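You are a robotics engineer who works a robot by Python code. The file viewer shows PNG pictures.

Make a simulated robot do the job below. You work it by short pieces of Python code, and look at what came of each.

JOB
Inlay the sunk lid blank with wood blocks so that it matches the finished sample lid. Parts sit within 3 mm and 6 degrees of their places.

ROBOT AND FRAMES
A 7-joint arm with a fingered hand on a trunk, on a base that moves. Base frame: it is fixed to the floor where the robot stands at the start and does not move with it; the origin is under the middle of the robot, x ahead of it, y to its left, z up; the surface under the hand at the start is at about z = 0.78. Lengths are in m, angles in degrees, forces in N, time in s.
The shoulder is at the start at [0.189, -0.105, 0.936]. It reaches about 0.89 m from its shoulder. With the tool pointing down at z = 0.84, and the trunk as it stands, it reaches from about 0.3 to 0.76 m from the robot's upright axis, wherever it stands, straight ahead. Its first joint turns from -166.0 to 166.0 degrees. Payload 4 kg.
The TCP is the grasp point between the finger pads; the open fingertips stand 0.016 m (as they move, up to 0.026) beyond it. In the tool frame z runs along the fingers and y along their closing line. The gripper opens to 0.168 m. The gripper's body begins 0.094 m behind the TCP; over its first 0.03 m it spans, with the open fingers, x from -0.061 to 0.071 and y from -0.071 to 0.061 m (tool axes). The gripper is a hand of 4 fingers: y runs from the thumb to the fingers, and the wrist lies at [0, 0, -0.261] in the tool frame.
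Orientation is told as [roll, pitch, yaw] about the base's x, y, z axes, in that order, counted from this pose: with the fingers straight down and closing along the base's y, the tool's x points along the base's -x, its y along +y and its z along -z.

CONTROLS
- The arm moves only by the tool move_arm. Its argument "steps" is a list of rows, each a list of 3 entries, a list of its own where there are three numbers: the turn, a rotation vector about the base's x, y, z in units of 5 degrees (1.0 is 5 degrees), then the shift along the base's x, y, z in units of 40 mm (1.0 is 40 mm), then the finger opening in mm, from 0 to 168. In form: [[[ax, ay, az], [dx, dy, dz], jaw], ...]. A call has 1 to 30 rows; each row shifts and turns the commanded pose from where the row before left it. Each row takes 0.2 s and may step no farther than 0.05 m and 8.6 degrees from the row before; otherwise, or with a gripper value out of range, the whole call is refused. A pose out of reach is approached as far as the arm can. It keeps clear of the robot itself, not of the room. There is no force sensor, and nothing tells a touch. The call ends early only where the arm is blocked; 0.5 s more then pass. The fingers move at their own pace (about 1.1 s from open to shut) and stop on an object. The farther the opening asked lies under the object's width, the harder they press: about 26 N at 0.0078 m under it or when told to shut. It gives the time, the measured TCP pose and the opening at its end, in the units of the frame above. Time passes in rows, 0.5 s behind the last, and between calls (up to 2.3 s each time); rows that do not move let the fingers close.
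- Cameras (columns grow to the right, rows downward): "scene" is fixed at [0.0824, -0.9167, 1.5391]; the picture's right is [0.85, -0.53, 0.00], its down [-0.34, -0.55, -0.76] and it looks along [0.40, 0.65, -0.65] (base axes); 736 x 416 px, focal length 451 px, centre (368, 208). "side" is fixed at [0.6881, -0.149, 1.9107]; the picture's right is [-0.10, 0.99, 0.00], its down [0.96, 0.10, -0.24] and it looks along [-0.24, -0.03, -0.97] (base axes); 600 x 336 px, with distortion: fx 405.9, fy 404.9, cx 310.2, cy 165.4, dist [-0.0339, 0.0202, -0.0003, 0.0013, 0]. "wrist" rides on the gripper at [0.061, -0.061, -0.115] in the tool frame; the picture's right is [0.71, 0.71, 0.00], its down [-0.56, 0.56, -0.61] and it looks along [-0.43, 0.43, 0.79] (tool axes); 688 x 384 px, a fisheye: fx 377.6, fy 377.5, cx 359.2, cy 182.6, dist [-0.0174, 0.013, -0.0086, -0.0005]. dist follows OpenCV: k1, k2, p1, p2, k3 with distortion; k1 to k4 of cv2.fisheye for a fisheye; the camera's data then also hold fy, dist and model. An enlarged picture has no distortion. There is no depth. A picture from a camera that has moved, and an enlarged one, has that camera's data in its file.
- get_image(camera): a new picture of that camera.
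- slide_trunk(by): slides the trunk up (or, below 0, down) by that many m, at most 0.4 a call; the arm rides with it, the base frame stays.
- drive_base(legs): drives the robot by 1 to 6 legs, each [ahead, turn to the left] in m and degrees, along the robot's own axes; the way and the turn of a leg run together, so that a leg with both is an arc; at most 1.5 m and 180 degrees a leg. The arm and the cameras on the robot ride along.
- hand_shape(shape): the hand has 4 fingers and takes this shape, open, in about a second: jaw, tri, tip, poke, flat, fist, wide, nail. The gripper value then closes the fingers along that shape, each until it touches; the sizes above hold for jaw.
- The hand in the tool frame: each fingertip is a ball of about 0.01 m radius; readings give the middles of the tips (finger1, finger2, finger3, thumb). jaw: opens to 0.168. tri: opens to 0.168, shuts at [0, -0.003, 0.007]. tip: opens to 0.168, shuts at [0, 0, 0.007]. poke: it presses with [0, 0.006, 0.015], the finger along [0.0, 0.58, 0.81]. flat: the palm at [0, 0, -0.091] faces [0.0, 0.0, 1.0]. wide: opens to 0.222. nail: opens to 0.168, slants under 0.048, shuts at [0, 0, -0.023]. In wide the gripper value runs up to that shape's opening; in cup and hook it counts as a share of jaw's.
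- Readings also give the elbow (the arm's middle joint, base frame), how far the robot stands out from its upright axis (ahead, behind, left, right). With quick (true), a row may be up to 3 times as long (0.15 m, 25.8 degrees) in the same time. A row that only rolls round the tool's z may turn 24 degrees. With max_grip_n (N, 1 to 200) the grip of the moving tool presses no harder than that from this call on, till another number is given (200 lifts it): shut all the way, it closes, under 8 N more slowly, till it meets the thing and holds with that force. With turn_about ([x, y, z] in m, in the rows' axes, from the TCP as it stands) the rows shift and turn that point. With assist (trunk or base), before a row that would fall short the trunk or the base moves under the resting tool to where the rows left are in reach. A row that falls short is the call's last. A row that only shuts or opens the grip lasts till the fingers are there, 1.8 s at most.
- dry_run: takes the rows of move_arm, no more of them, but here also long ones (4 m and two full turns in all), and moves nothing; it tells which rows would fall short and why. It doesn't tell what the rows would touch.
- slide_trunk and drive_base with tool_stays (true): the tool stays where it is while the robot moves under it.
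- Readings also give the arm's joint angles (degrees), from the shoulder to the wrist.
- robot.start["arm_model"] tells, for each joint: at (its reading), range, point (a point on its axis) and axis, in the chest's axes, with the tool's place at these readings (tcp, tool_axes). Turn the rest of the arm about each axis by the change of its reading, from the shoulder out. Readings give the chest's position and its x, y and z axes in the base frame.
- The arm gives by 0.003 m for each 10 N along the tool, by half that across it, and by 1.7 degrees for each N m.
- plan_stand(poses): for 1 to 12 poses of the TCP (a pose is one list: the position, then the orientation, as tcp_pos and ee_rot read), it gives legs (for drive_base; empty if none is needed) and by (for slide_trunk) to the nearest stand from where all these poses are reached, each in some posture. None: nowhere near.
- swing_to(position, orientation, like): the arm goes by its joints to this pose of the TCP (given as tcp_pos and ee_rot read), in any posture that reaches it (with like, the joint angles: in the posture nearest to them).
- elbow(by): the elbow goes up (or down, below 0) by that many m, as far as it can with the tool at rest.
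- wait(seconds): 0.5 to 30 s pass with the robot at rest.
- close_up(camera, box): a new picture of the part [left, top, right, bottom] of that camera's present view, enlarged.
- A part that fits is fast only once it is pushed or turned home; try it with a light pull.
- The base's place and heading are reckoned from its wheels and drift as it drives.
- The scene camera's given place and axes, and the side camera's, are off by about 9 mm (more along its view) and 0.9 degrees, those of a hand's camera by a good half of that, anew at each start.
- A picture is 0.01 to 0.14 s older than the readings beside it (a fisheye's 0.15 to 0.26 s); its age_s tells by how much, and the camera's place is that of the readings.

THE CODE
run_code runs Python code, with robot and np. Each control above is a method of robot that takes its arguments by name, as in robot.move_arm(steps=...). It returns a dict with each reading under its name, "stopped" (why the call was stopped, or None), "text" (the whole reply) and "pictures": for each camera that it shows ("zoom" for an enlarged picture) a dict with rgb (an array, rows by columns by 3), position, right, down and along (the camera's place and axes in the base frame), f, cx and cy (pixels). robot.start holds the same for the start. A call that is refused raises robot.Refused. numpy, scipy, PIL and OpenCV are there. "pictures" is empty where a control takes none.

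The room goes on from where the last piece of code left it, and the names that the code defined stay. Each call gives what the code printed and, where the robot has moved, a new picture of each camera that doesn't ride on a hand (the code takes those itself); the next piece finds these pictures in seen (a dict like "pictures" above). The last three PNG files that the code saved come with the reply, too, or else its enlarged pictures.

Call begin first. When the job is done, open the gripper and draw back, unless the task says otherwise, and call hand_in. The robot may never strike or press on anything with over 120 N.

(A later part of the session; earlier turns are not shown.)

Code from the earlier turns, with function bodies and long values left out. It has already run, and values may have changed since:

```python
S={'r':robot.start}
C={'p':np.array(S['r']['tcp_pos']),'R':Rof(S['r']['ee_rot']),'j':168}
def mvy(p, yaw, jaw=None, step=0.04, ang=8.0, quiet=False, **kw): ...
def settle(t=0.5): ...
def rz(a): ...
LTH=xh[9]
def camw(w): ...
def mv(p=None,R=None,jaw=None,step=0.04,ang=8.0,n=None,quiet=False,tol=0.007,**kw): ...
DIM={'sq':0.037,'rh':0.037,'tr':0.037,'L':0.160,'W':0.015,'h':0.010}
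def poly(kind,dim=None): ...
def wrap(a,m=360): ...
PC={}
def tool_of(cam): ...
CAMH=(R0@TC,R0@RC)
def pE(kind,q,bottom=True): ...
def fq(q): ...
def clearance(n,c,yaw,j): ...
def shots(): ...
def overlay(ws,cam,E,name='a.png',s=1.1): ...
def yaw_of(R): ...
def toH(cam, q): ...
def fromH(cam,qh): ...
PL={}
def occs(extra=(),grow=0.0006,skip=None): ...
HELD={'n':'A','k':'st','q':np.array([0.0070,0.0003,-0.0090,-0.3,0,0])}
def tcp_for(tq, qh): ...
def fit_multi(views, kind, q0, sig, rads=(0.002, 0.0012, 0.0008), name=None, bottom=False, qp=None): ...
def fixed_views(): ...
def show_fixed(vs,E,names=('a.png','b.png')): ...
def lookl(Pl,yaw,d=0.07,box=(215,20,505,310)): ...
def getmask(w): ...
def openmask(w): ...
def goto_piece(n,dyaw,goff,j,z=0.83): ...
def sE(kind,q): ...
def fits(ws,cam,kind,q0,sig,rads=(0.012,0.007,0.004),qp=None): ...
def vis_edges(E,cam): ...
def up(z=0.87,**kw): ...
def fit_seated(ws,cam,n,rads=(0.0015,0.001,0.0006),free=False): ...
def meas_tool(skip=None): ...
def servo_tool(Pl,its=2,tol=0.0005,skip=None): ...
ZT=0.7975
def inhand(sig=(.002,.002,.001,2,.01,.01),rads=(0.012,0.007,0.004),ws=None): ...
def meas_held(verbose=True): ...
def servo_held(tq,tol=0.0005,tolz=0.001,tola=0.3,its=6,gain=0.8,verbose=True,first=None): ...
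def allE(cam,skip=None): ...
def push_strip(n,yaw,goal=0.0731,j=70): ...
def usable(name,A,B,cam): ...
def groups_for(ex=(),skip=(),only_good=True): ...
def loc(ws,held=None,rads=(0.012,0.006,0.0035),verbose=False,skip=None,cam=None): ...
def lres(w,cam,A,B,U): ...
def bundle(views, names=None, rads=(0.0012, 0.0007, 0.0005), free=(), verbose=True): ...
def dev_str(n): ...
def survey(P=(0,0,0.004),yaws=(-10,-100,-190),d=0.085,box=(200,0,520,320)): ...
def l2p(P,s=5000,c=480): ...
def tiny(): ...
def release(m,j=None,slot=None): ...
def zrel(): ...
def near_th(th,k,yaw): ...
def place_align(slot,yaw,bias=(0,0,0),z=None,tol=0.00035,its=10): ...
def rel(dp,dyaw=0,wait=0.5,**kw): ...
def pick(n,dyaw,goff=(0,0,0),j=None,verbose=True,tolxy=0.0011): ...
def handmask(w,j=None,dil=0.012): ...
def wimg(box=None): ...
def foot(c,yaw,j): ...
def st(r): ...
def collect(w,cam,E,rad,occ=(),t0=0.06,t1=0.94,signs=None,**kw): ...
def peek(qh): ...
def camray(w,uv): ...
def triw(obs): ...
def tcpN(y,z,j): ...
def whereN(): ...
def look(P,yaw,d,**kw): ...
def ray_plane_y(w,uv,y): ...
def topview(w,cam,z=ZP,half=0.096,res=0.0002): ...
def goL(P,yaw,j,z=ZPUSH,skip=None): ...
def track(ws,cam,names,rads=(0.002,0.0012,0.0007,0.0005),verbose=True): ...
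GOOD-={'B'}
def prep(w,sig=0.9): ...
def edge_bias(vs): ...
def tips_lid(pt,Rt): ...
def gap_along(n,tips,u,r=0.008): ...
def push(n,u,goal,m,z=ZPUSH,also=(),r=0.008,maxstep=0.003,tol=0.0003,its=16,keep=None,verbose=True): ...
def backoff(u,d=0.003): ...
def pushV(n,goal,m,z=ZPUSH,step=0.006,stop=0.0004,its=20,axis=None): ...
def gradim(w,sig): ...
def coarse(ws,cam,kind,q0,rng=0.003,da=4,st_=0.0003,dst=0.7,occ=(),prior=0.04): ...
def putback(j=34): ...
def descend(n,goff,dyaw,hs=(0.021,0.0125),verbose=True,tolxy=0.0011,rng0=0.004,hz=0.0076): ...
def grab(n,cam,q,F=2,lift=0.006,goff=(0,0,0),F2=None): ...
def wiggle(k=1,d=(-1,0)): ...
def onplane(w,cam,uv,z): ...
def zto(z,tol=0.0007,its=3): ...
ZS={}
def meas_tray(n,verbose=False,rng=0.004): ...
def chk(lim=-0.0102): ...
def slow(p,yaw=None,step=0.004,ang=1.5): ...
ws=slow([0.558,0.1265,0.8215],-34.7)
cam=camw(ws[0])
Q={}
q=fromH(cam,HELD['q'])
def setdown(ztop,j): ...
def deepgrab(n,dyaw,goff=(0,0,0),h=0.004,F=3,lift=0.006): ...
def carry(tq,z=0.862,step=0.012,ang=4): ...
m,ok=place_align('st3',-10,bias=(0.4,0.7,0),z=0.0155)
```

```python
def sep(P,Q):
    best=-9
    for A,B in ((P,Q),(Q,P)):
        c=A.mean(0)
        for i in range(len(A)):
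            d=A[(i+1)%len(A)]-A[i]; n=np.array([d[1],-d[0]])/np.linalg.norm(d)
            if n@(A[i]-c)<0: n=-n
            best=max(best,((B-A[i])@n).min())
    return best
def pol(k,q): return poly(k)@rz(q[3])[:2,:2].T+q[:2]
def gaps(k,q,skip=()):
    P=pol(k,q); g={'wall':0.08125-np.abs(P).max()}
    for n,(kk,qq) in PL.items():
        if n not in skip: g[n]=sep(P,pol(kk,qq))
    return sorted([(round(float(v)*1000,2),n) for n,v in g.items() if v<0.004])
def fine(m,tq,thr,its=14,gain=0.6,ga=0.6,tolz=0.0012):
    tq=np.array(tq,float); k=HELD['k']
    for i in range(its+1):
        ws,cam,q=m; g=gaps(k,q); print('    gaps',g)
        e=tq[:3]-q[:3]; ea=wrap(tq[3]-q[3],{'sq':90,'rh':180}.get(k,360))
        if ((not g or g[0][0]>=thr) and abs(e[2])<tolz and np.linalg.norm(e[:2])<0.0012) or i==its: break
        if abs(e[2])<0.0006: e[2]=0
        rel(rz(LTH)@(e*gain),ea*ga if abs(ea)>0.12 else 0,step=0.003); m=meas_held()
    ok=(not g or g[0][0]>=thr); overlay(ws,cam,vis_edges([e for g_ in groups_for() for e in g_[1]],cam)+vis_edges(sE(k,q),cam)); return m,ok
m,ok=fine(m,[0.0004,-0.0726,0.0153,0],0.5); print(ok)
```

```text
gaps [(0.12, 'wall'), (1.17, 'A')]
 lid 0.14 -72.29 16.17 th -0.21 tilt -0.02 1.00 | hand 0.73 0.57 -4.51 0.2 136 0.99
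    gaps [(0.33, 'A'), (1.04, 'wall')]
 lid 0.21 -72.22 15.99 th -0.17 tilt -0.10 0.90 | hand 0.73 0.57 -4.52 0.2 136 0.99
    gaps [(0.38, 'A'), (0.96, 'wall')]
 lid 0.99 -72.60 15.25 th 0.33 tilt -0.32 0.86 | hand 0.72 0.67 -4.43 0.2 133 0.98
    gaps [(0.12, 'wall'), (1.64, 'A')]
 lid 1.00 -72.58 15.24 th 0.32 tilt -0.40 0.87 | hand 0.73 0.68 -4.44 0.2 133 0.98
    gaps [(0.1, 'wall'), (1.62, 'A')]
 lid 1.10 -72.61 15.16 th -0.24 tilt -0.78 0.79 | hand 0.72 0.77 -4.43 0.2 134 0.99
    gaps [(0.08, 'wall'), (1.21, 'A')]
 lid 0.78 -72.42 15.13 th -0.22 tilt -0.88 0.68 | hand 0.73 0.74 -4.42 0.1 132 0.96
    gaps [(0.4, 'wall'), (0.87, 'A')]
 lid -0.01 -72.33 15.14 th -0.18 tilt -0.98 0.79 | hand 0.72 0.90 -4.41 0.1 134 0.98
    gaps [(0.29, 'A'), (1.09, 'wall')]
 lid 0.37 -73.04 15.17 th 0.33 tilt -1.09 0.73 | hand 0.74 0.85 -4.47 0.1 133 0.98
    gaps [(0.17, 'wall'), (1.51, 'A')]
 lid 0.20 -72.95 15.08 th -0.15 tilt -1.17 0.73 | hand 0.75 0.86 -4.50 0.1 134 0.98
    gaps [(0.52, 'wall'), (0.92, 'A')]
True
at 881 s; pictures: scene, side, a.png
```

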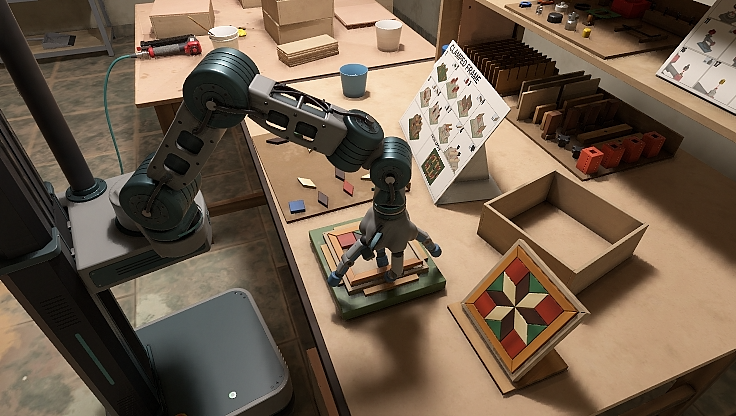

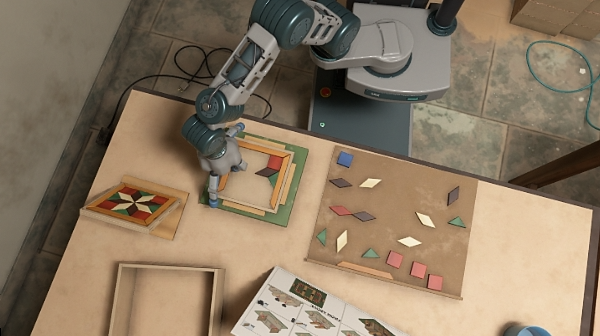

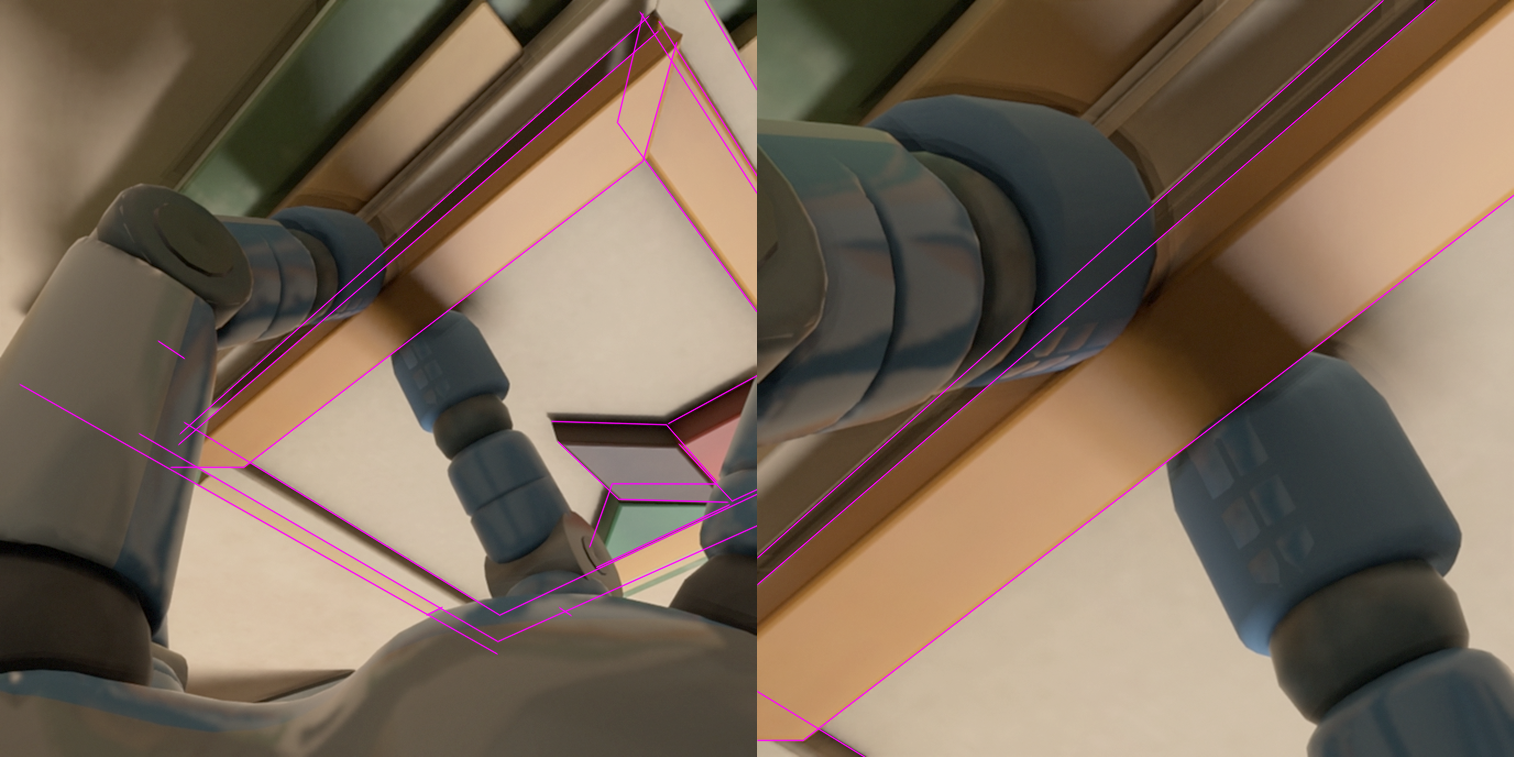

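```python
ws2,cam2=release(m,slot='st3'); ZS.pop('Ds',None); print(gaps('st',PL['Ds'][1],skip=('Ds',)))
```

```text
Ds 0.19 -70.96 4.00 th 0.58 tilt 0.00 0.00 n 161 med 0.14 inl 0.89 | off 0.19 2.34 (2.35) 0.58 deg
 release shift in hand axes -0.05 2.02, 0.73 deg; fall 11.1; cam moved [-0.4   0.38 -0.97]
[(0.1, 'A'), (0.88, 'wall')]
at 883 s; pictures: scene, side, b.png
```

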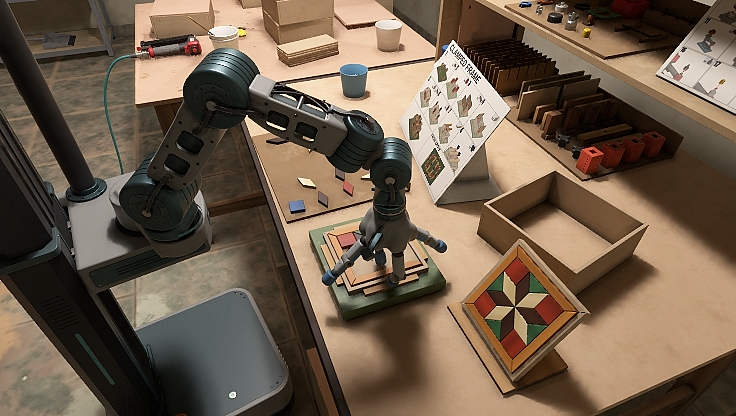

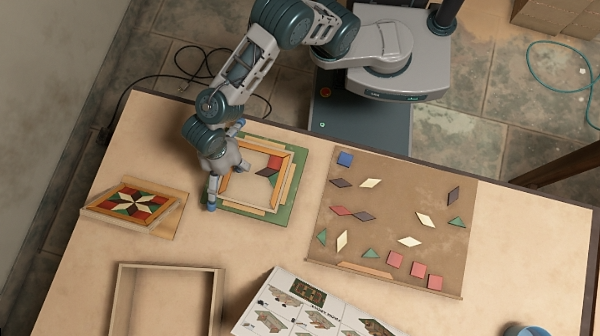

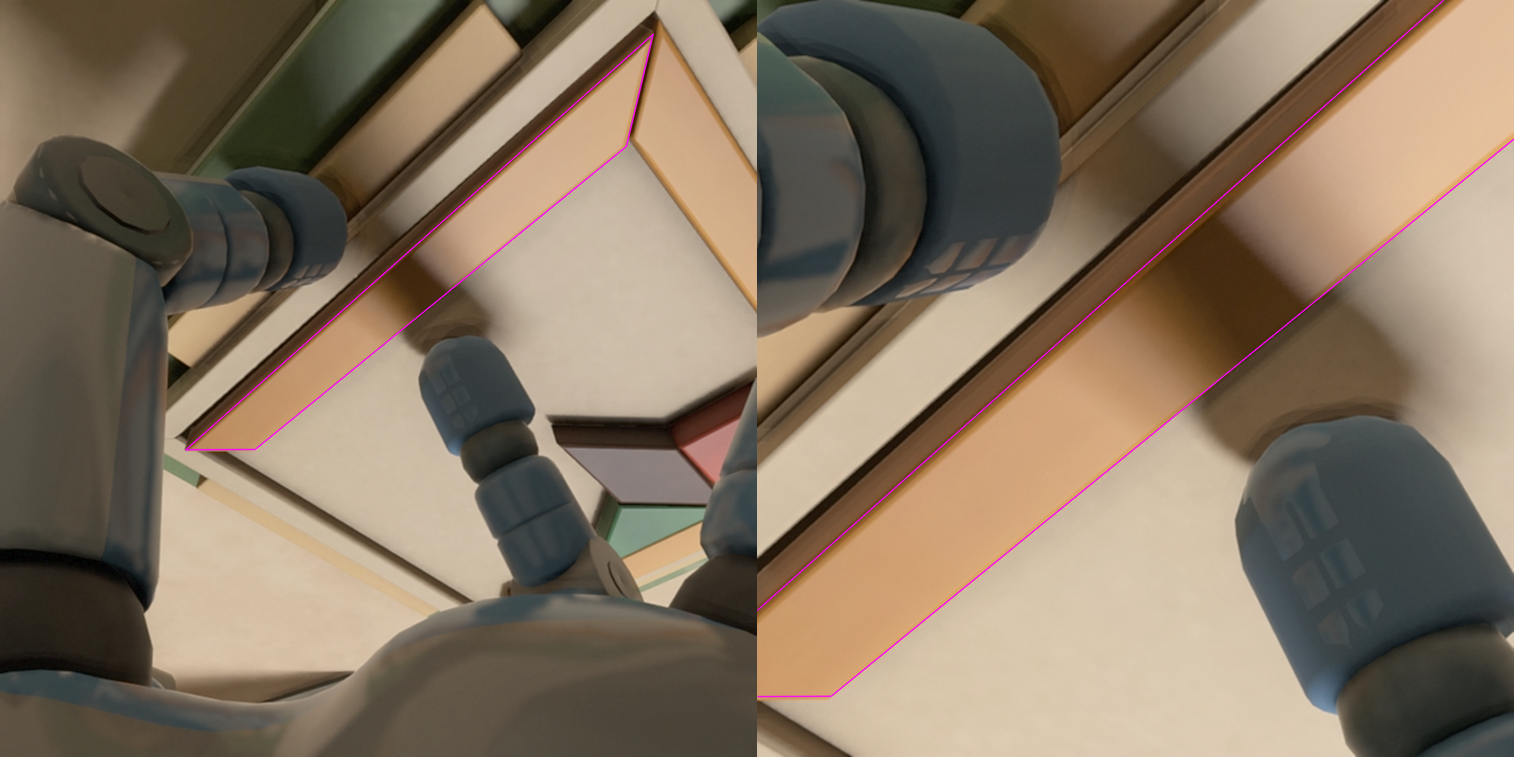

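```python
m=goL([0.0,-0.0500],LTH-90,60,skip='Ds'); track(m[0],m[1],['Ds'])
m=push('Ds',(0,-1),0.0737,m,maxstep=0.0015,its=8)
overlay(m[0],m[1],pE('st',PL['Ds'][1],False)); backoff((0,-1)); GOOD.add('Ds')
```

```text
at [  0.16 -50.52  16.03] {'n': 253, 'med': 0.29, 'inl': 0.89, 'dx': array([-1.72, -0.18,  2.22, -0.37,  1.28,  0.47])}
Ds 0.20 -71.16 4.00 th 0.67 tilt 0.00 0.00 n 109 med 0.11 inl 1.00 | off 0.20 2.14 (2.15) 0.67 deg
 tool [ -0.1 -55.8  15.7] gap -0.2 lag -0.2 -> 0.19 -71.21 4.00 th 0.79 tilt 0.00 | off 0.19 2.09 (2.10) 0.79 deg
 tool [  0.3 -57.4  15.5] gap -1.0 lag -0.3 -> 0.18 -71.91 4.00 th 0.64 tilt 0.00 | off 0.18 1.38 (1.40) 0.64 deg
 tool [ -0.  -58.3  15.5] gap -1.2 lag -0.2 -> 0.18 -72.84 4.00 th 0.42 tilt 0.00 | off 0.18 0.46 (0.49) 0.42 deg
 tool [ -0.4 -59.4  16.5] gap -1.9 lag -0.7 -> 0.18 -73.41 4.00 th -0.01 tilt 0.0 | off 0.18 -0.11 (0.22) -0.01 deg
at 897 s; pictures: scene, side, a.png
```

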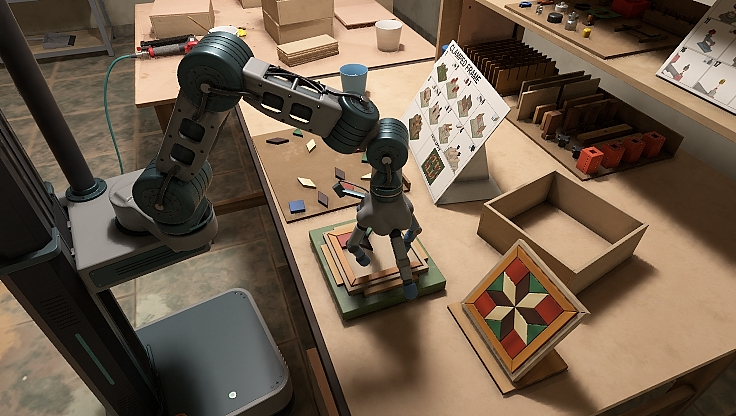

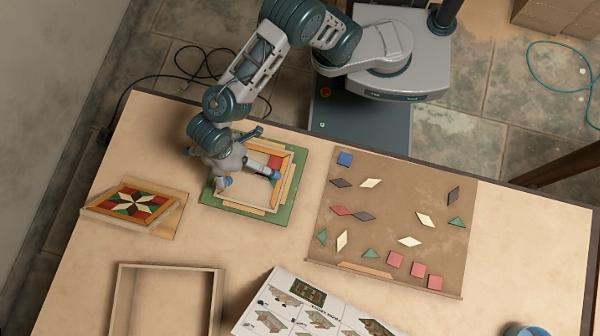

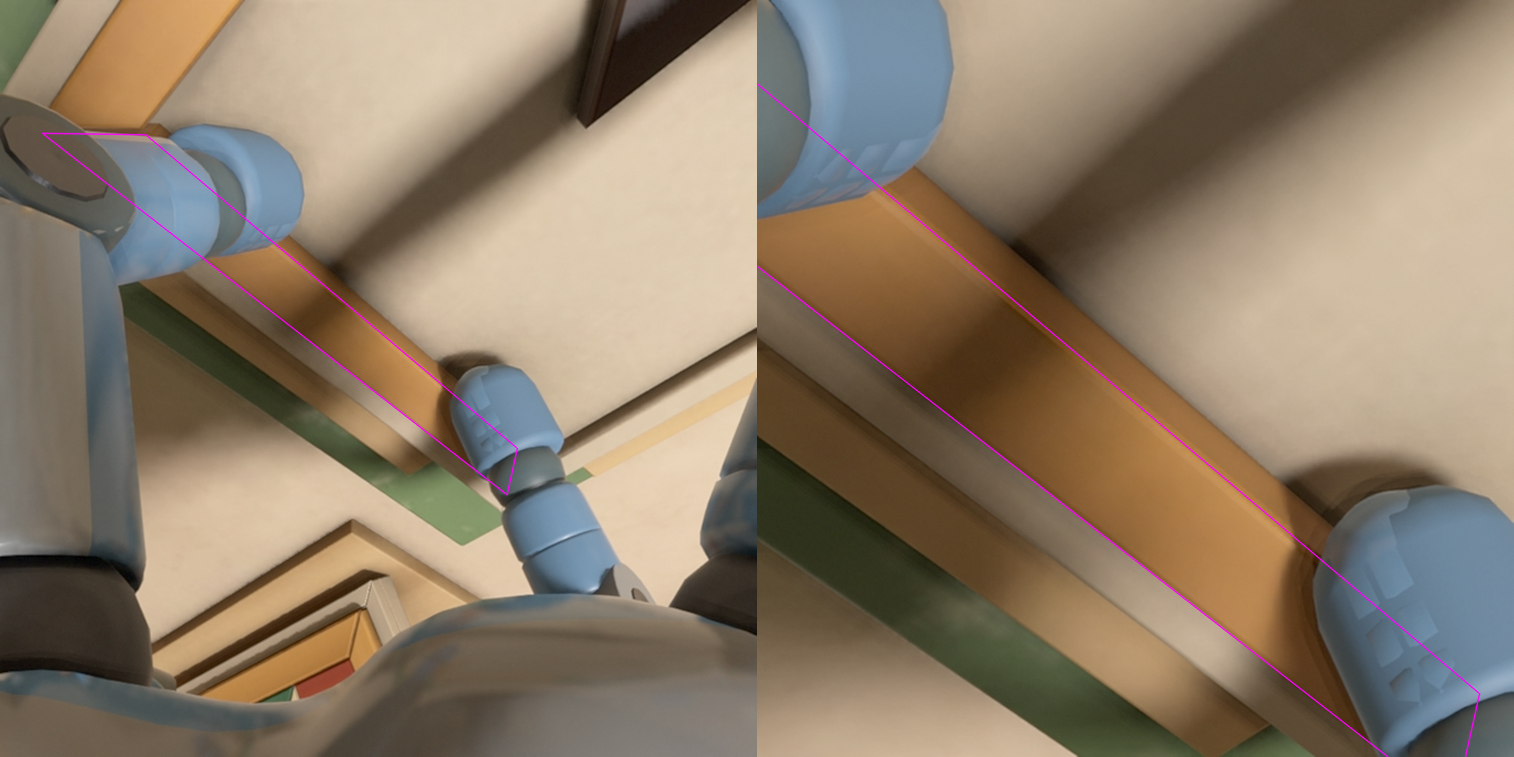

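```python
def goto_piece(n,dyaw,goff,j,z=0.83):
    k,p=PC[n]; c=p[:2]+(rz(p[2])@np.array(goff))[:2]; yaw=p[2]+dyaw
    yaw=min([yaw+360*i for i in (-2,-1,0,1,2)],key=lambda y:abs(y+45))
    print('clear',[(float(a),b) for a,b in clearance(n,c,yaw,j)],'yaw',round(yaw,1))
    if C['p'][2]<0.869: mvy([C['p'][0],C['p'][1],0.87],C['yaw'],quiet=True,step=0.015)
    if C['p'][1]<-0.15 or abs(yaw-C['yaw'])>60: mvy([0.50,-0.02 if C['p'][1]<-0.15 else C['p'][1],0.87],yaw,jaw=j,quiet=True,tol=0.01)
    mvy([c[0],c[1],0.87],yaw,jaw=j,quiet=True,tol=0.01); mvy([c[0],c[1],z],yaw,step=0.015,quiet=True); settle()
GT=(0,0.004,0)
goto_piece('T2',0,GT,31)
ws,cam,q=descend('T2',GT,0,tolxy=0.0008,hz=0.0074); overlay(ws,cam,vis_edges(sE('tr',q),cam))
```

```text
clear [(4.0, 'Cs'), (28.2, 'S2'), (51.2, 'D2')] yaw 93.4
 tool in piece [ 0.98 -1.55 27.04] 0.32 z 0.8258 cmderr [ 1.2  0.4 -4.2] jump [-0.3 -0.7  0.1] 129 0.92
 tool in piece [ 1.8  -0.13 21.75] 0.31 z 0.8214 cmderr [ 1.9  2.  -2.5] jump [ 1.1  0.2 -0. ] 128 0.93
 tool in piece [ 0.72 -1.27 21.78] -0.24 z 0.8223 cmderr [ 2.8  1.8 -0.9] jump [-0.3 -0.2  0.1] 126 0.92
 tool in piece [-0.63 -0.75 21.3 ] 0.09 z 0.8197 cmderr [ 1.6  0.3 -2.8] jump [-1.5 -0.7 -0.4] 124 0.78
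 tool in piece [ 0.17 -0.16 12.79] 0.01 z 0.8116 cmderr [ 2.3  1.3 -2.1] jump [0.8 0.6 0.1] 127 0.73
 tool in piece [0.12 0.47 7.3 ] -0.04 z 0.8074 cmderr [ 2.   0.7 -0.8] jump [ 0.2 -0.6  0.1] 133 0.93
at 911 s; pictures: scene, side, a.png
```

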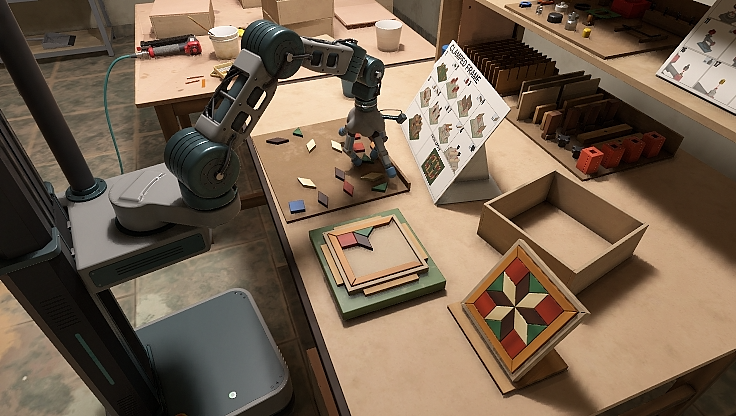

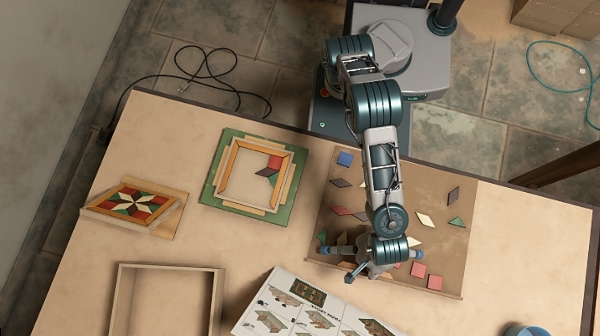

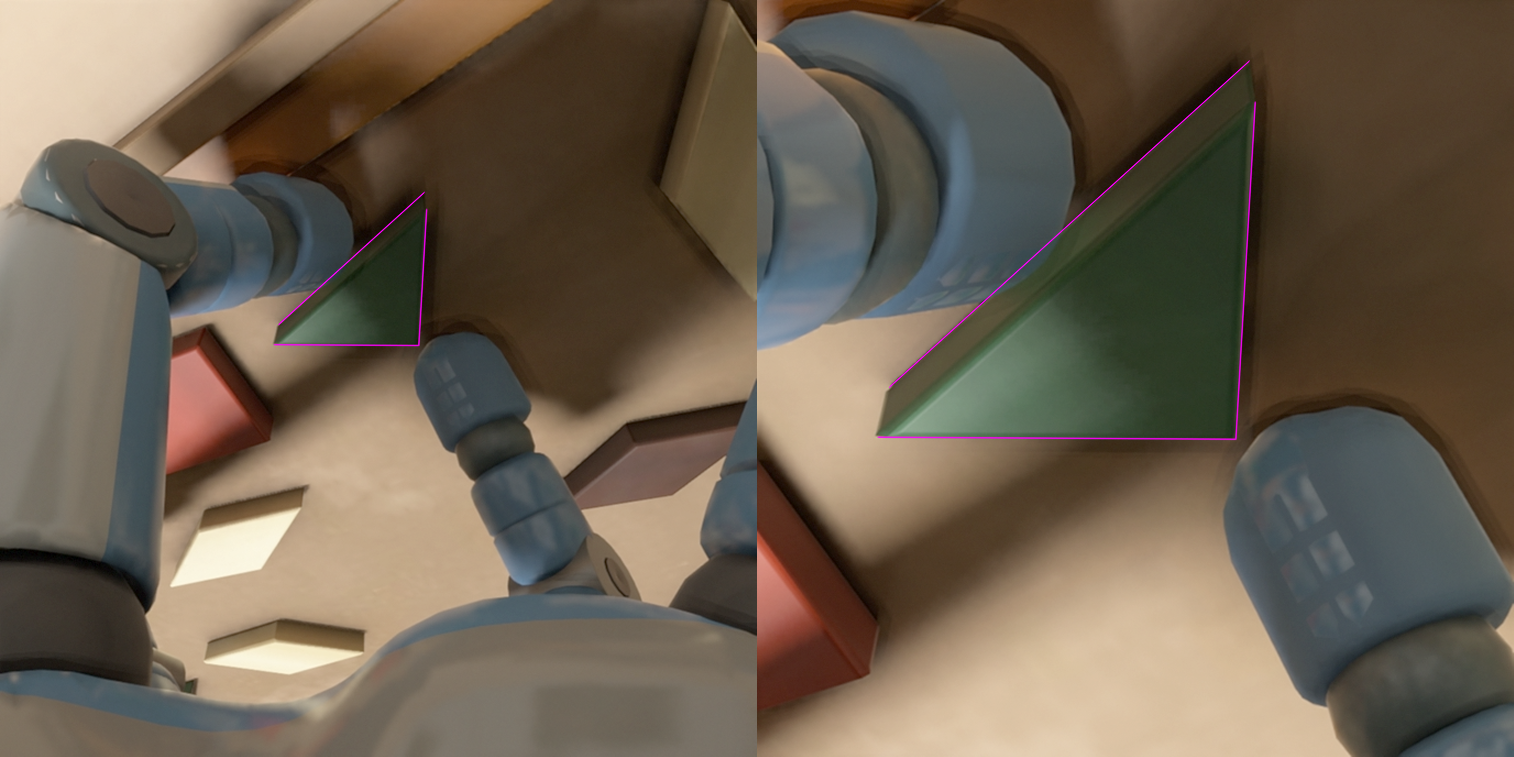

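```python
pt,Rt=tool_of(cam); print(pt,fq(q),st(S['r']))
for z in (0.7975,0.7985,0.7995):
    q0=q.copy(); d=(q0[:3]-cam[0]); q0[:3]+=d*(z-q0[2])/d[2]
    q1,info=fits(ws,cam,'tr',q0,[.003,.003,1e-6,2,1e-4,1e-4],rads=(0.007,0.005,0.004)); print(z,fq(q1),info,(rz(q1[3]).T@(pt-q1[:3])*1000).round(2))
print(S['r']['fingertips'],DIM)
w=wimg([300,105,420,225]); 
q0=q.copy(); d=(q0[:3]-cam[0]); q0[:3]+=d*(0.798-q0[2])/d[2]
overlay([w],cam,pE('tr',q0,True)+[('x',pt+Rt@np.array([0,-0.03,z_]),pt+Rt@np.array([0,0.03,z_])) for z_ in (pt[2]-0.798,)])
```

```text
[0.62996078 0.00247747 0.80742444] 634.43 2.62 800.12 th 93.39 tilt 0.00 -0.00 t 911.2 w 31.7 f2 23.8 6.6 th -24.9 7.2 f1 123.8 -11.6 f3 -124.2 -13.2 z 0.8069
0.7975 632.86 3.73 797.50 th 93.45 tilt 0.00 -0.00 {'n': 135, 'med': 0.21, 'inl': 0.7} [-1.07  2.97  9.92]
0.7985 633.52 3.25 798.50 th 93.63 tilt 0.00 -0.00 {'n': 135, 'med': 0.41, 'inl': 0.64} [-0.55  3.6   8.92]
0.7995 634.10 2.85 799.50 th 93.54 tilt 0.00 -0.00 {'n': 133, 'med': 0.28, 'inl': 0.89} [-0.11  4.15  7.92]
[[0.1238, -0.0002, -0.0116], [-0.0006, 0.0238, 0.0066], [-0.1242, -0.0001, -0.0132], [0.0002, -0.0249, 0.0072]] {'sq': 0.03725, 'rh': 0.03684, 'tr': 0.03654, 'L': 0.1602, 'W': 0.01515, 'h': 0.009}
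at 911 s; pictures: a.png
```

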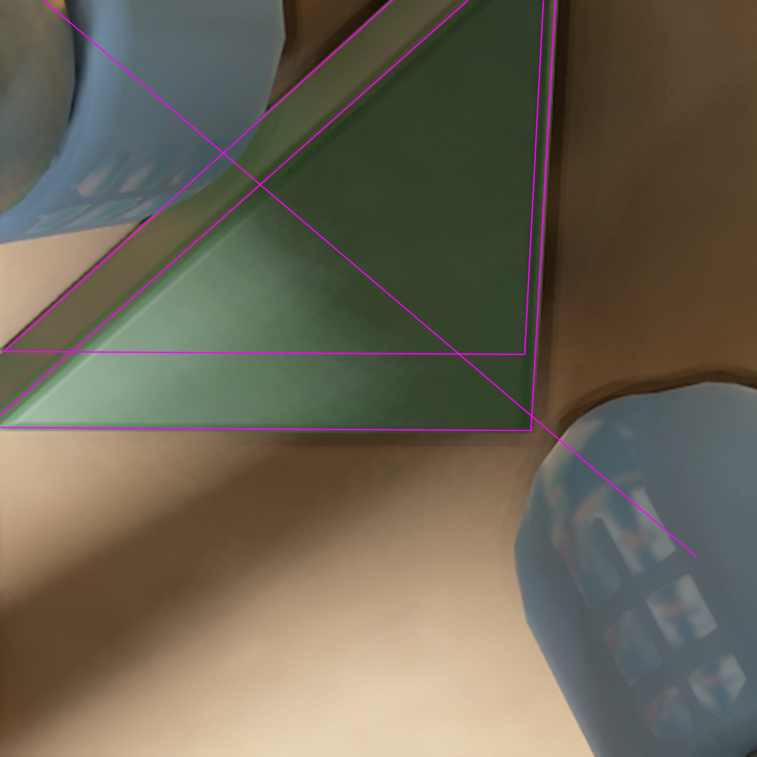

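```python
ZT=0.7980
def meas_tray(n,verbose=False,rng=0.004):
    ws=shots(); cam=camw(ws[0]); k,p=PC[n]; z=ZS.get(n,ZT)
    q,sc=coarse(ws,cam,k,[p[0],p[1],z,p[2],0,0],rng=rng,da=(3.5 if rng>0.002 else 1.4) if k!='st' else 1.5,dst=0.7 if k!='st' else 0.25,prior=0.04 if rng>0.002 else 0.1)
    q,info=fits(ws,cam,k,q,[.003,.003,.0005 if k in('st','sq') else 1e-5,2,1e-4,1e-4],rads=(0.005,0.004),qp=[q[0],q[1],z,q[3],0,0])
    if k=='tr': info['inl']=max(info['inl'],0.8*(info['med']<1.0))
    pt,Rt=tool_of(cam); return ws,cam,q,pt,Rt,info
def centre(n,goff,dyaw,tolx=0.0004,its=6,h=0.0112):
    goff=np.array(goff,float)
    for i in range(its):
        ws,cam,q,pt,Rt,info=meas_tray(n,rng=0.0018); PC[n][1]=np.array([q[0],q[1],q[3]]); e=rz(q[3]).T@(pt-q[:3])-goff; ea=wrap(q[3]+dyaw-yaw_of(Rt),180)
        print(' tool in piece',(e*1000).round(2),round(ea,2),info)
        if (abs(e[0])<tolx and abs(e[1])<0.001 and e[2]<h+0.0006) or i==its-1: break
        d=-e*[0.8,0.5,0]; d[2]=(h-e[2])*0.8 if abs(h-e[2])>0.0005 else 0; rel(rz(q[3])@d,ea if abs(ea)>0.5 else 0,step=0.002)
    return ws,cam,q
PC['T2'][1]=np.array([0.6332,0.0035,93.5])
ws,cam,q=centre('T2',GT,0,h=0.0085)
```

```text
tool in piece [-0.83 -0.72  9.42] 0.12 {'n': 135, 'med': 0.26, 'inl': 0.8}
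 tool in piece [-0.74 -0.3   9.45] 0.21 {'n': 134, 'med': 0.27, 'inl': 0.8}
 tool in piece [-0.68 -0.36  9.42] 0.24 {'n': 138, 'med': 0.3, 'inl': 0.8}
 tool in piece [-0.54 -0.88  9.06] 0.25 {'n': 138, 'med': 0.4, 'inl': 0.8}
 tool in piece [-0.1   0.72  8.7 ] 0.46 {'n': 132, 'med': 0.39, 'inl': 0.8}
at 915 s; pictures: scene, side, 1928_zoom.png, 1931_zoom.png, 1932_zoom.png
```

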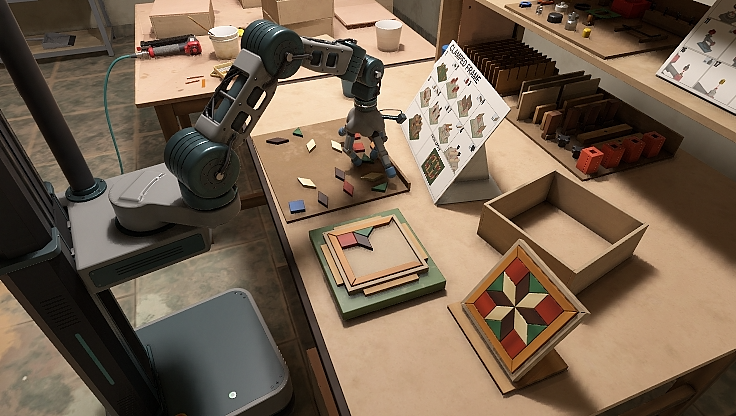

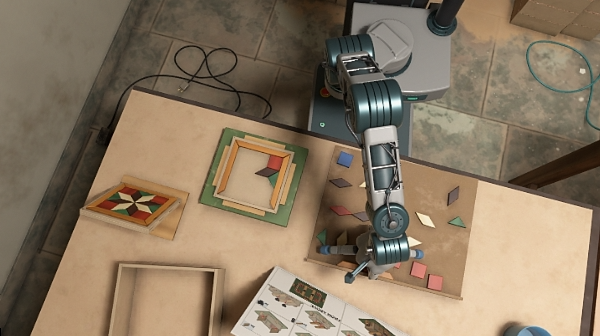

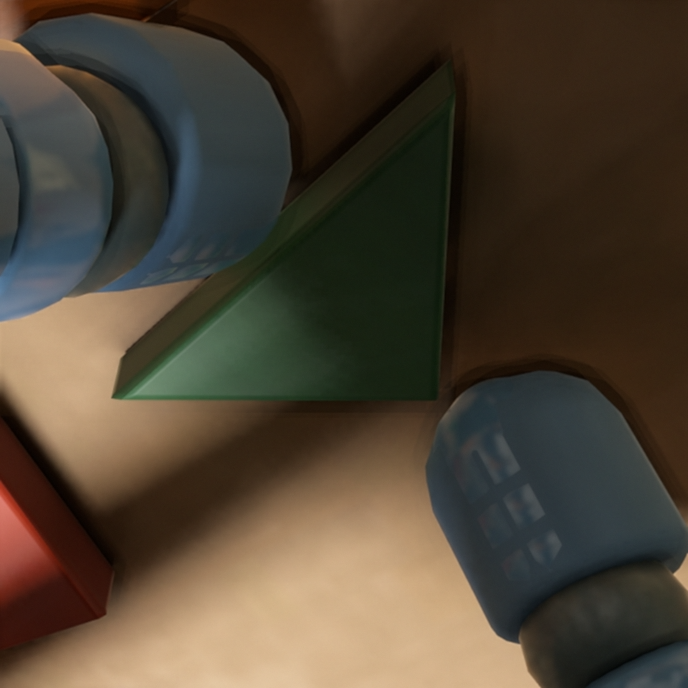

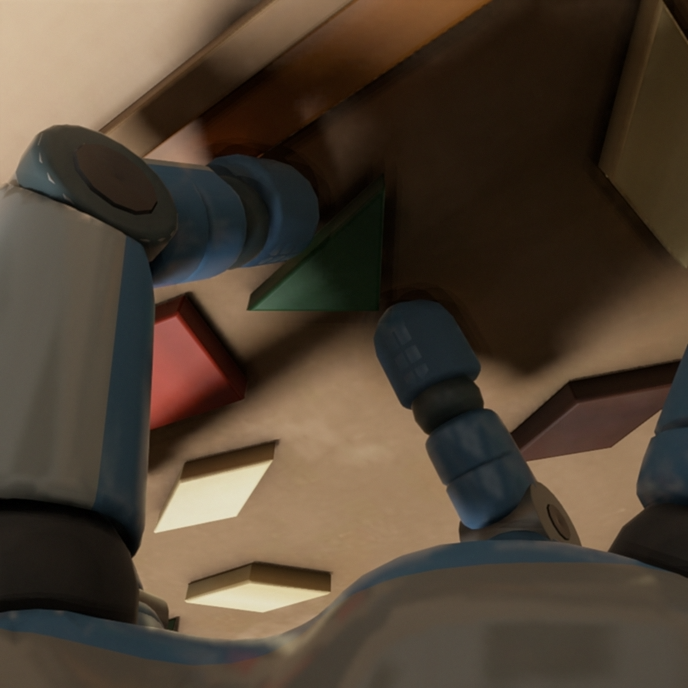

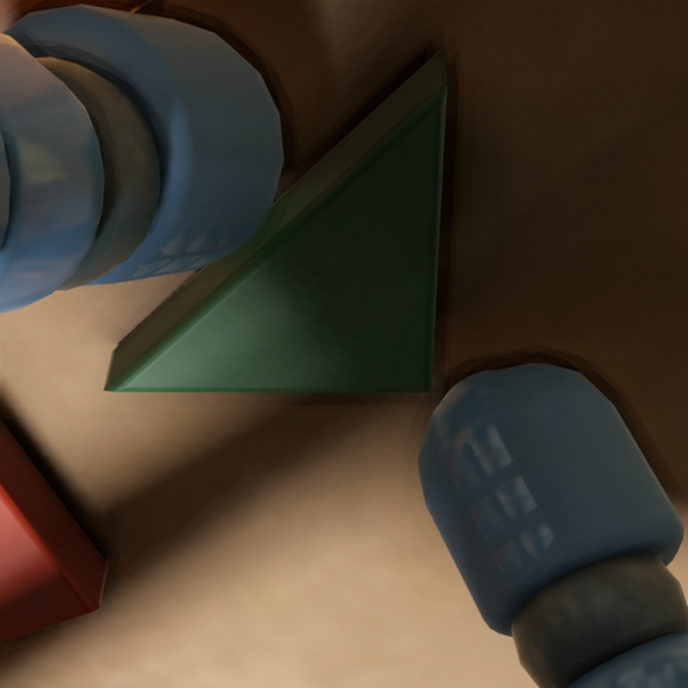

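```python
def inhand(sig=None,rads=(0.012,0.007,0.004),ws=None):
    ws=ws or shots(); k=HELD['k']
    if k=='tr':
        qh,info=fits(ws,CAMH,k,HELD['q'],(.002,.002,.00002,3,.004,.004),rads=rads); info['inl']=max(info['inl'],0.8*(info['med']<1.0))
    else: qh,info=fits(ws,CAMH,k,HELD['q'],sig or (.002,.002,.001,2,.01,.01),rads=rads)
    return ws,qh,info
HELD.clear(); HELD.update(n='T2',k='tr',q=toH(cam,q)); HELD['q'][2]=-0.0088; print(C['p'],st(S['r']))
r=mv(jaw=0,n=1,quiet=True,max_grip_n=1); settle(1.0); ws=chk()
for i in range(4):
    rel([0,0,0.001],step=0.00025); ws=chk()
overlay(ws,CAMH,vis_edges(sE('tr',HELD['q']),CAMH))
```

```text
[0.62673922 0.00389273 0.80555671] t 915.2 w 31.7 f2 24.2 6.6 th -25.2 7.2 f1 123.8 -11.6 f3 -124.2 -13.2 z 0.8070
   t 916.9 w 24.0 f2 22.9 7.0 th -20.6 6.5 f1 121.0 -10.0 f3 -121.9 -10.8 z 0.8070 -0.78 -3.63 -8.79 th 0.45 tilt 0.12 -0.80 113 0.91
   t 918.4 w 24.0 f2 22.9 7.0 th -20.6 6.5 f1 122.6 -10.0 f3 -121.9 -10.8 z 0.8070 -0.82 -3.70 -8.77 th 0.25 tilt 0.28 -1.23 113 0.93
   t 920.0 w 23.6 f2 22.9 7.0 th -20.6 6.5 f1 122.6 -10.0 f3 -121.9 -10.8 z 0.8071 -0.86 -3.69 -8.76 th 0.16 tilt 0.42 -1.56 114 0.96
   t 921.5 w 23.5 f2 22.9 7.0 th -20.6 6.5 f1 122.6 -10.0 f3 -121.9 -10.8 z 0.8068 -0.91 -3.75 -8.76 th 0.10 tilt 0.54 -1.75 114 0.95
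   t 923.0 w 23.5 f2 22.9 7.0 th -20.6 6.5 f1 122.6 -10.0 f3 -121.9 -10.8 z 0.8071 -0.89 -3.91 -8.75 th 0.03 tilt 0.95 -1.76 114 0.95
at 923 s; pictures: scene, side, a.png
```

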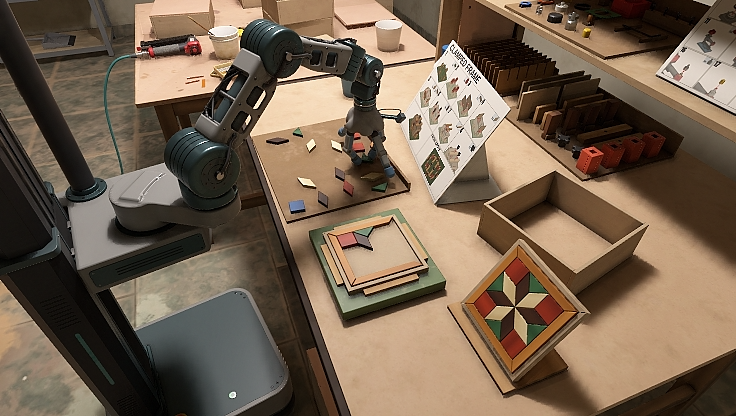

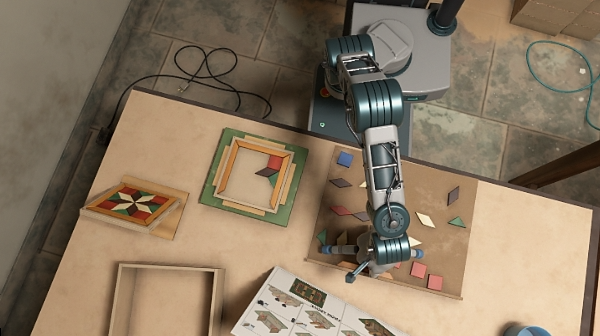

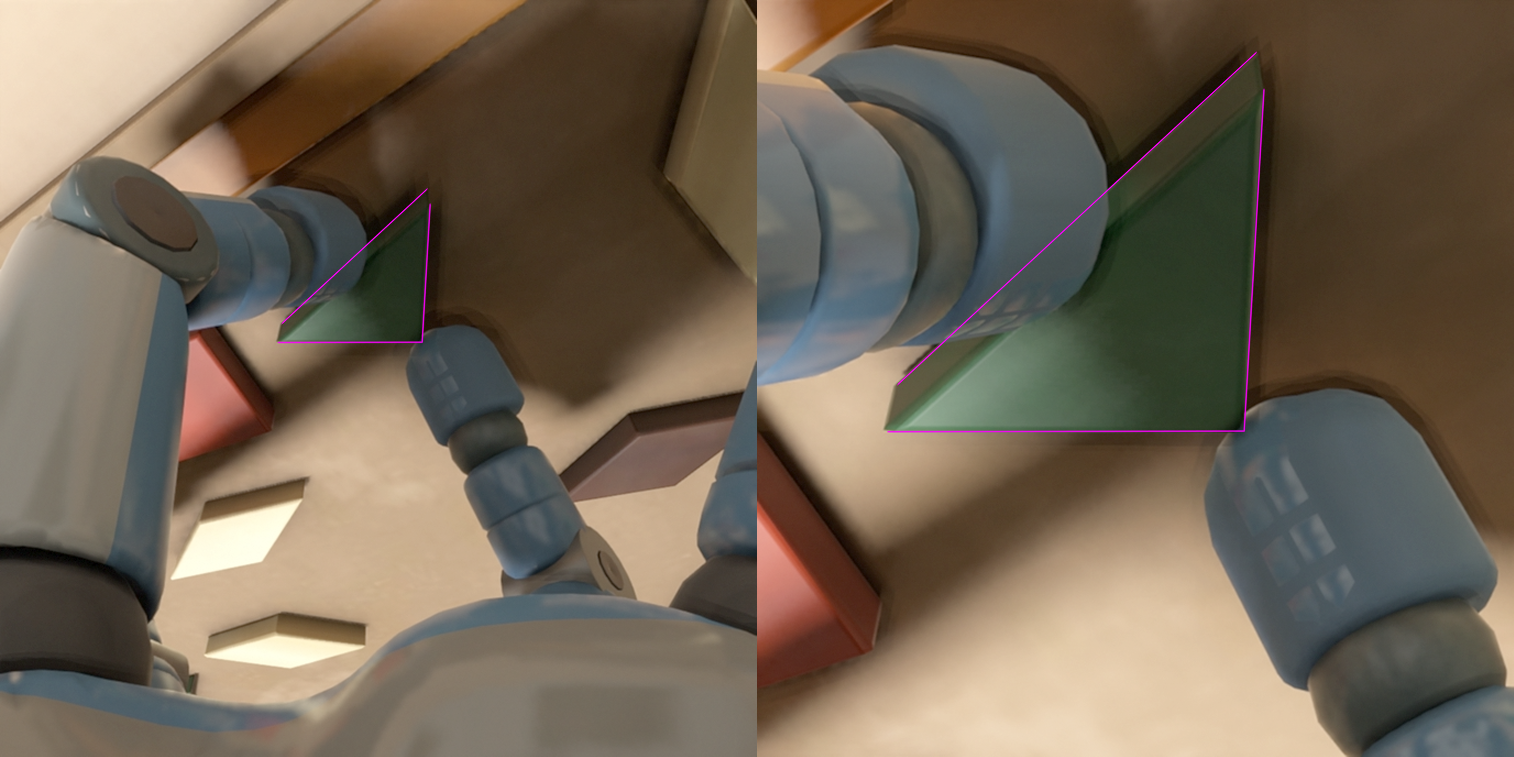

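```python
def inhand(sig=None,rads=(0.012,0.007,0.004),ws=None):
    ws=ws or shots(); k=HELD['k']; qp=HELD['q'].copy()
    if k=='tr':
        qp[4:]=0; qh,info=fits(ws,CAMH,k,HELD['q'],(.002,.002,.00001,3,.002,.002),rads=rads,qp=qp); info['inl']=max(info['inl'],0.8*(info['med']<1.0))
    else: qh,info=fits(ws,CAMH,k,HELD['q'],sig or (.002,.002,.001,2,.01,.01),rads=rads)
    return ws,qh,info
slow(C['p']+[0,0,0.005],step=0.0015)
slow([C['p'][0],C['p'][1],0.8215],step=0.002)
slow([0.600,0.045,0.8215],100)
ws=slow([0.586,0.090,0.8215],108)
cam=camw(ws[0]); p=PC['C3'][1]; q3,sc=coarse(ws[:1],cam,'rh',[p[0],p[1],ZT,p[2],0,0],rng=0.004); print(fq(q3),p)
overlay(ws,cam,vis_edges(sE('rh',q3)+sE('tr',fromH(cam,HELD['q'])),cam))
```

```text
t 924.6 w 23.5 f2 22.9 7.0 th -20.6 6.5 f1 122.6 -10.0 f3 -121.9 -10.8 z 0.8131 -0.78 -3.78 -8.74 th 0.47 tilt -0.03 -0.25 114 0.8
   t 926.2 w 23.5 f2 22.9 7.0 th -20.6 6.5 f1 122.6 -10.0 f3 -121.9 -10.8 z 0.8193 -0.40 -3.92 -8.75 th 0.61 tilt 0.17 0.21 114 0.93
   t 929.6 w 23.5 f2 22.9 7.0 th -20.6 6.5 f1 122.6 -10.0 f3 -121.9 -10.8 z 0.8207 -0.38 -3.94 -8.75 th 0.53 tilt 0.13 0.18 114 0.93
   t 932.9 w 23.5 f2 22.9 7.0 th -20.6 6.5 f1 122.6 -10.0 f3 -121.9 -10.8 z 0.8197 -0.40 -3.97 -8.75 th 0.31 tilt 0.11 0.14 114 0.92
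589.99 105.93 798.00 th 92.20 tilt 0.00 0.00 [ 0.58918578  0.10632977 89.90212973]
at 933 s; pictures: scene, side, a.png
```

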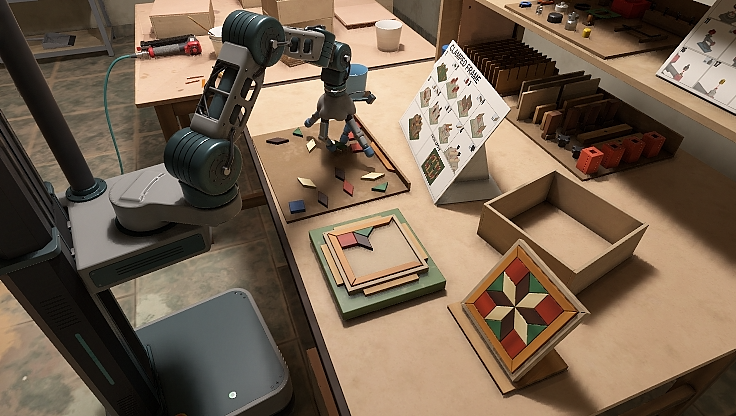

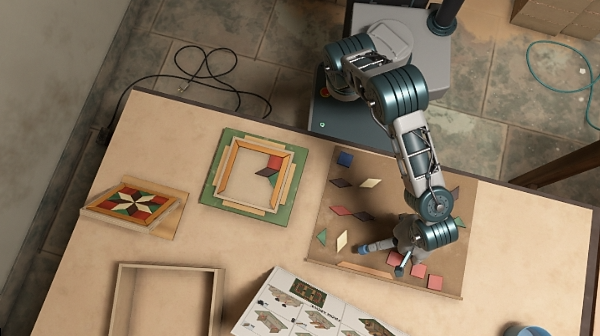

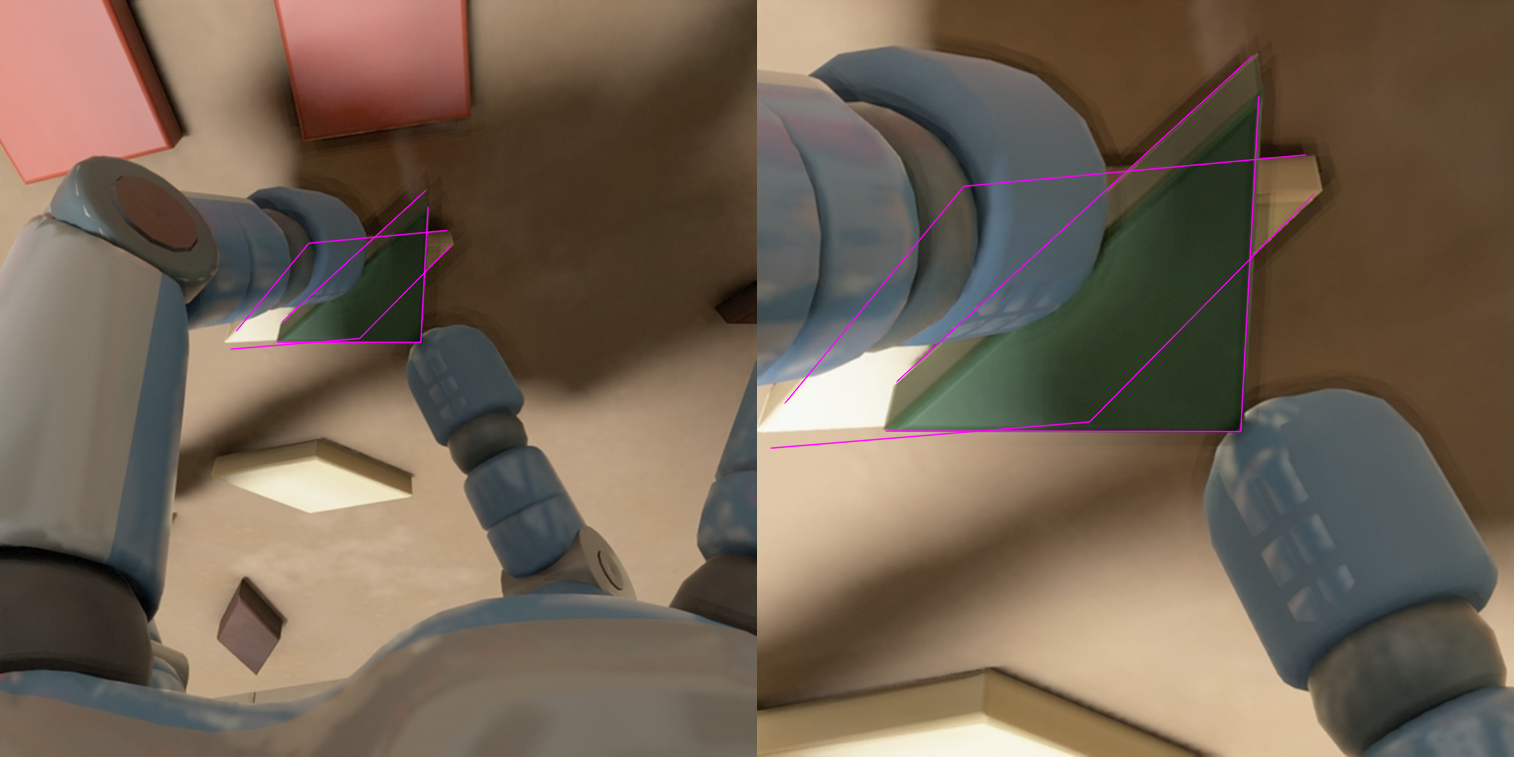

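```python
def held_to(xy,th,z=None,its=3,tol=0.0009):
    for i in range(its):
        ws,qh,info=inhand(); HELD['q']=qh; q=fromH(camw(ws[0]),qh); e=np.r_[np.array(xy)-q[:2],0 if z is None else z-q[2]]; ea=wrap(th-q[3])
        print('  held',fq(q))
        if np.abs(e[:2]).max()<tol and abs(ea)<1: break
        slow(C['p']+e*(1 if i==0 else 0.7),C['yaw']+ea,step=0.004)
held_to((0.5893,0.1228),112.4)
setdown(ZT+0.009,31)
ws,cam,q=centre('T2',GT,0,h=0.0045,its=7); overlay(ws,cam,vis_edges(sE('tr',q),cam)); print(st(S['r']))
```

```text
held 592.73 92.94 811.39 th 109.06 tilt -0.31 -0.04
   t 935.5 w 23.5 f2 22.9 7.0 th -20.6 6.5 f1 122.6 -10.0 f3 -121.9 -10.8 z 0.8193 -0.40 -3.94 -8.75 th 0.28 tilt 0.11 0.20 114 0.84
  held 588.40 123.20 811.01 th 112.02 tilt -0.34 -0.02
down 588.63 123.03 809.70 th 112.48 tilt -0.11 0.02 t 936.8 w 23.5 f2 22.9 7.0 th -20.6 6.5 f1 122.6 -10.0 f3 -121.9 -10.8 z 0.8189
 tool in piece [-0.14 -1.08 11.54] 0.54 {'n': 134, 'med': 0.44, 'inl': 0.8}
 tool in piece [0.62 0.6  3.14] 0.03 {'n': 139, 'med': 0.31, 'inl': 0.88}
 tool in piece [-0.64 -0.49  5.12] -0.17 {'n': 141, 'med': 0.67, 'inl': 0.8}
 tool in piece [-0.73 -0.51  5.12] -0.22 {'n': 141, 'med': 0.64, 'inl': 0.8}
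 tool in piece [-0.35  0.9   5.23] -0.2 {'n': 138, 'med': 0.55, 'inl': 0.8}
 tool in piece [1.07 0.61 2.91] 0.03 {'n': 136, 'med': 0.37, 'inl': 0.8}
 tool in piece [-0.16 -0.45  4.74] 0.01 {'n': 141, 'med': 0.62, 'inl': 0.8}
t 944.5 w 30.2 f2 24.2 7.5 th -24.9 7.5 f1 123.4 -11.8 f3 -123.7 -12.7 z 0.8120
at 945 s; pictures: scene, side, a.png
```

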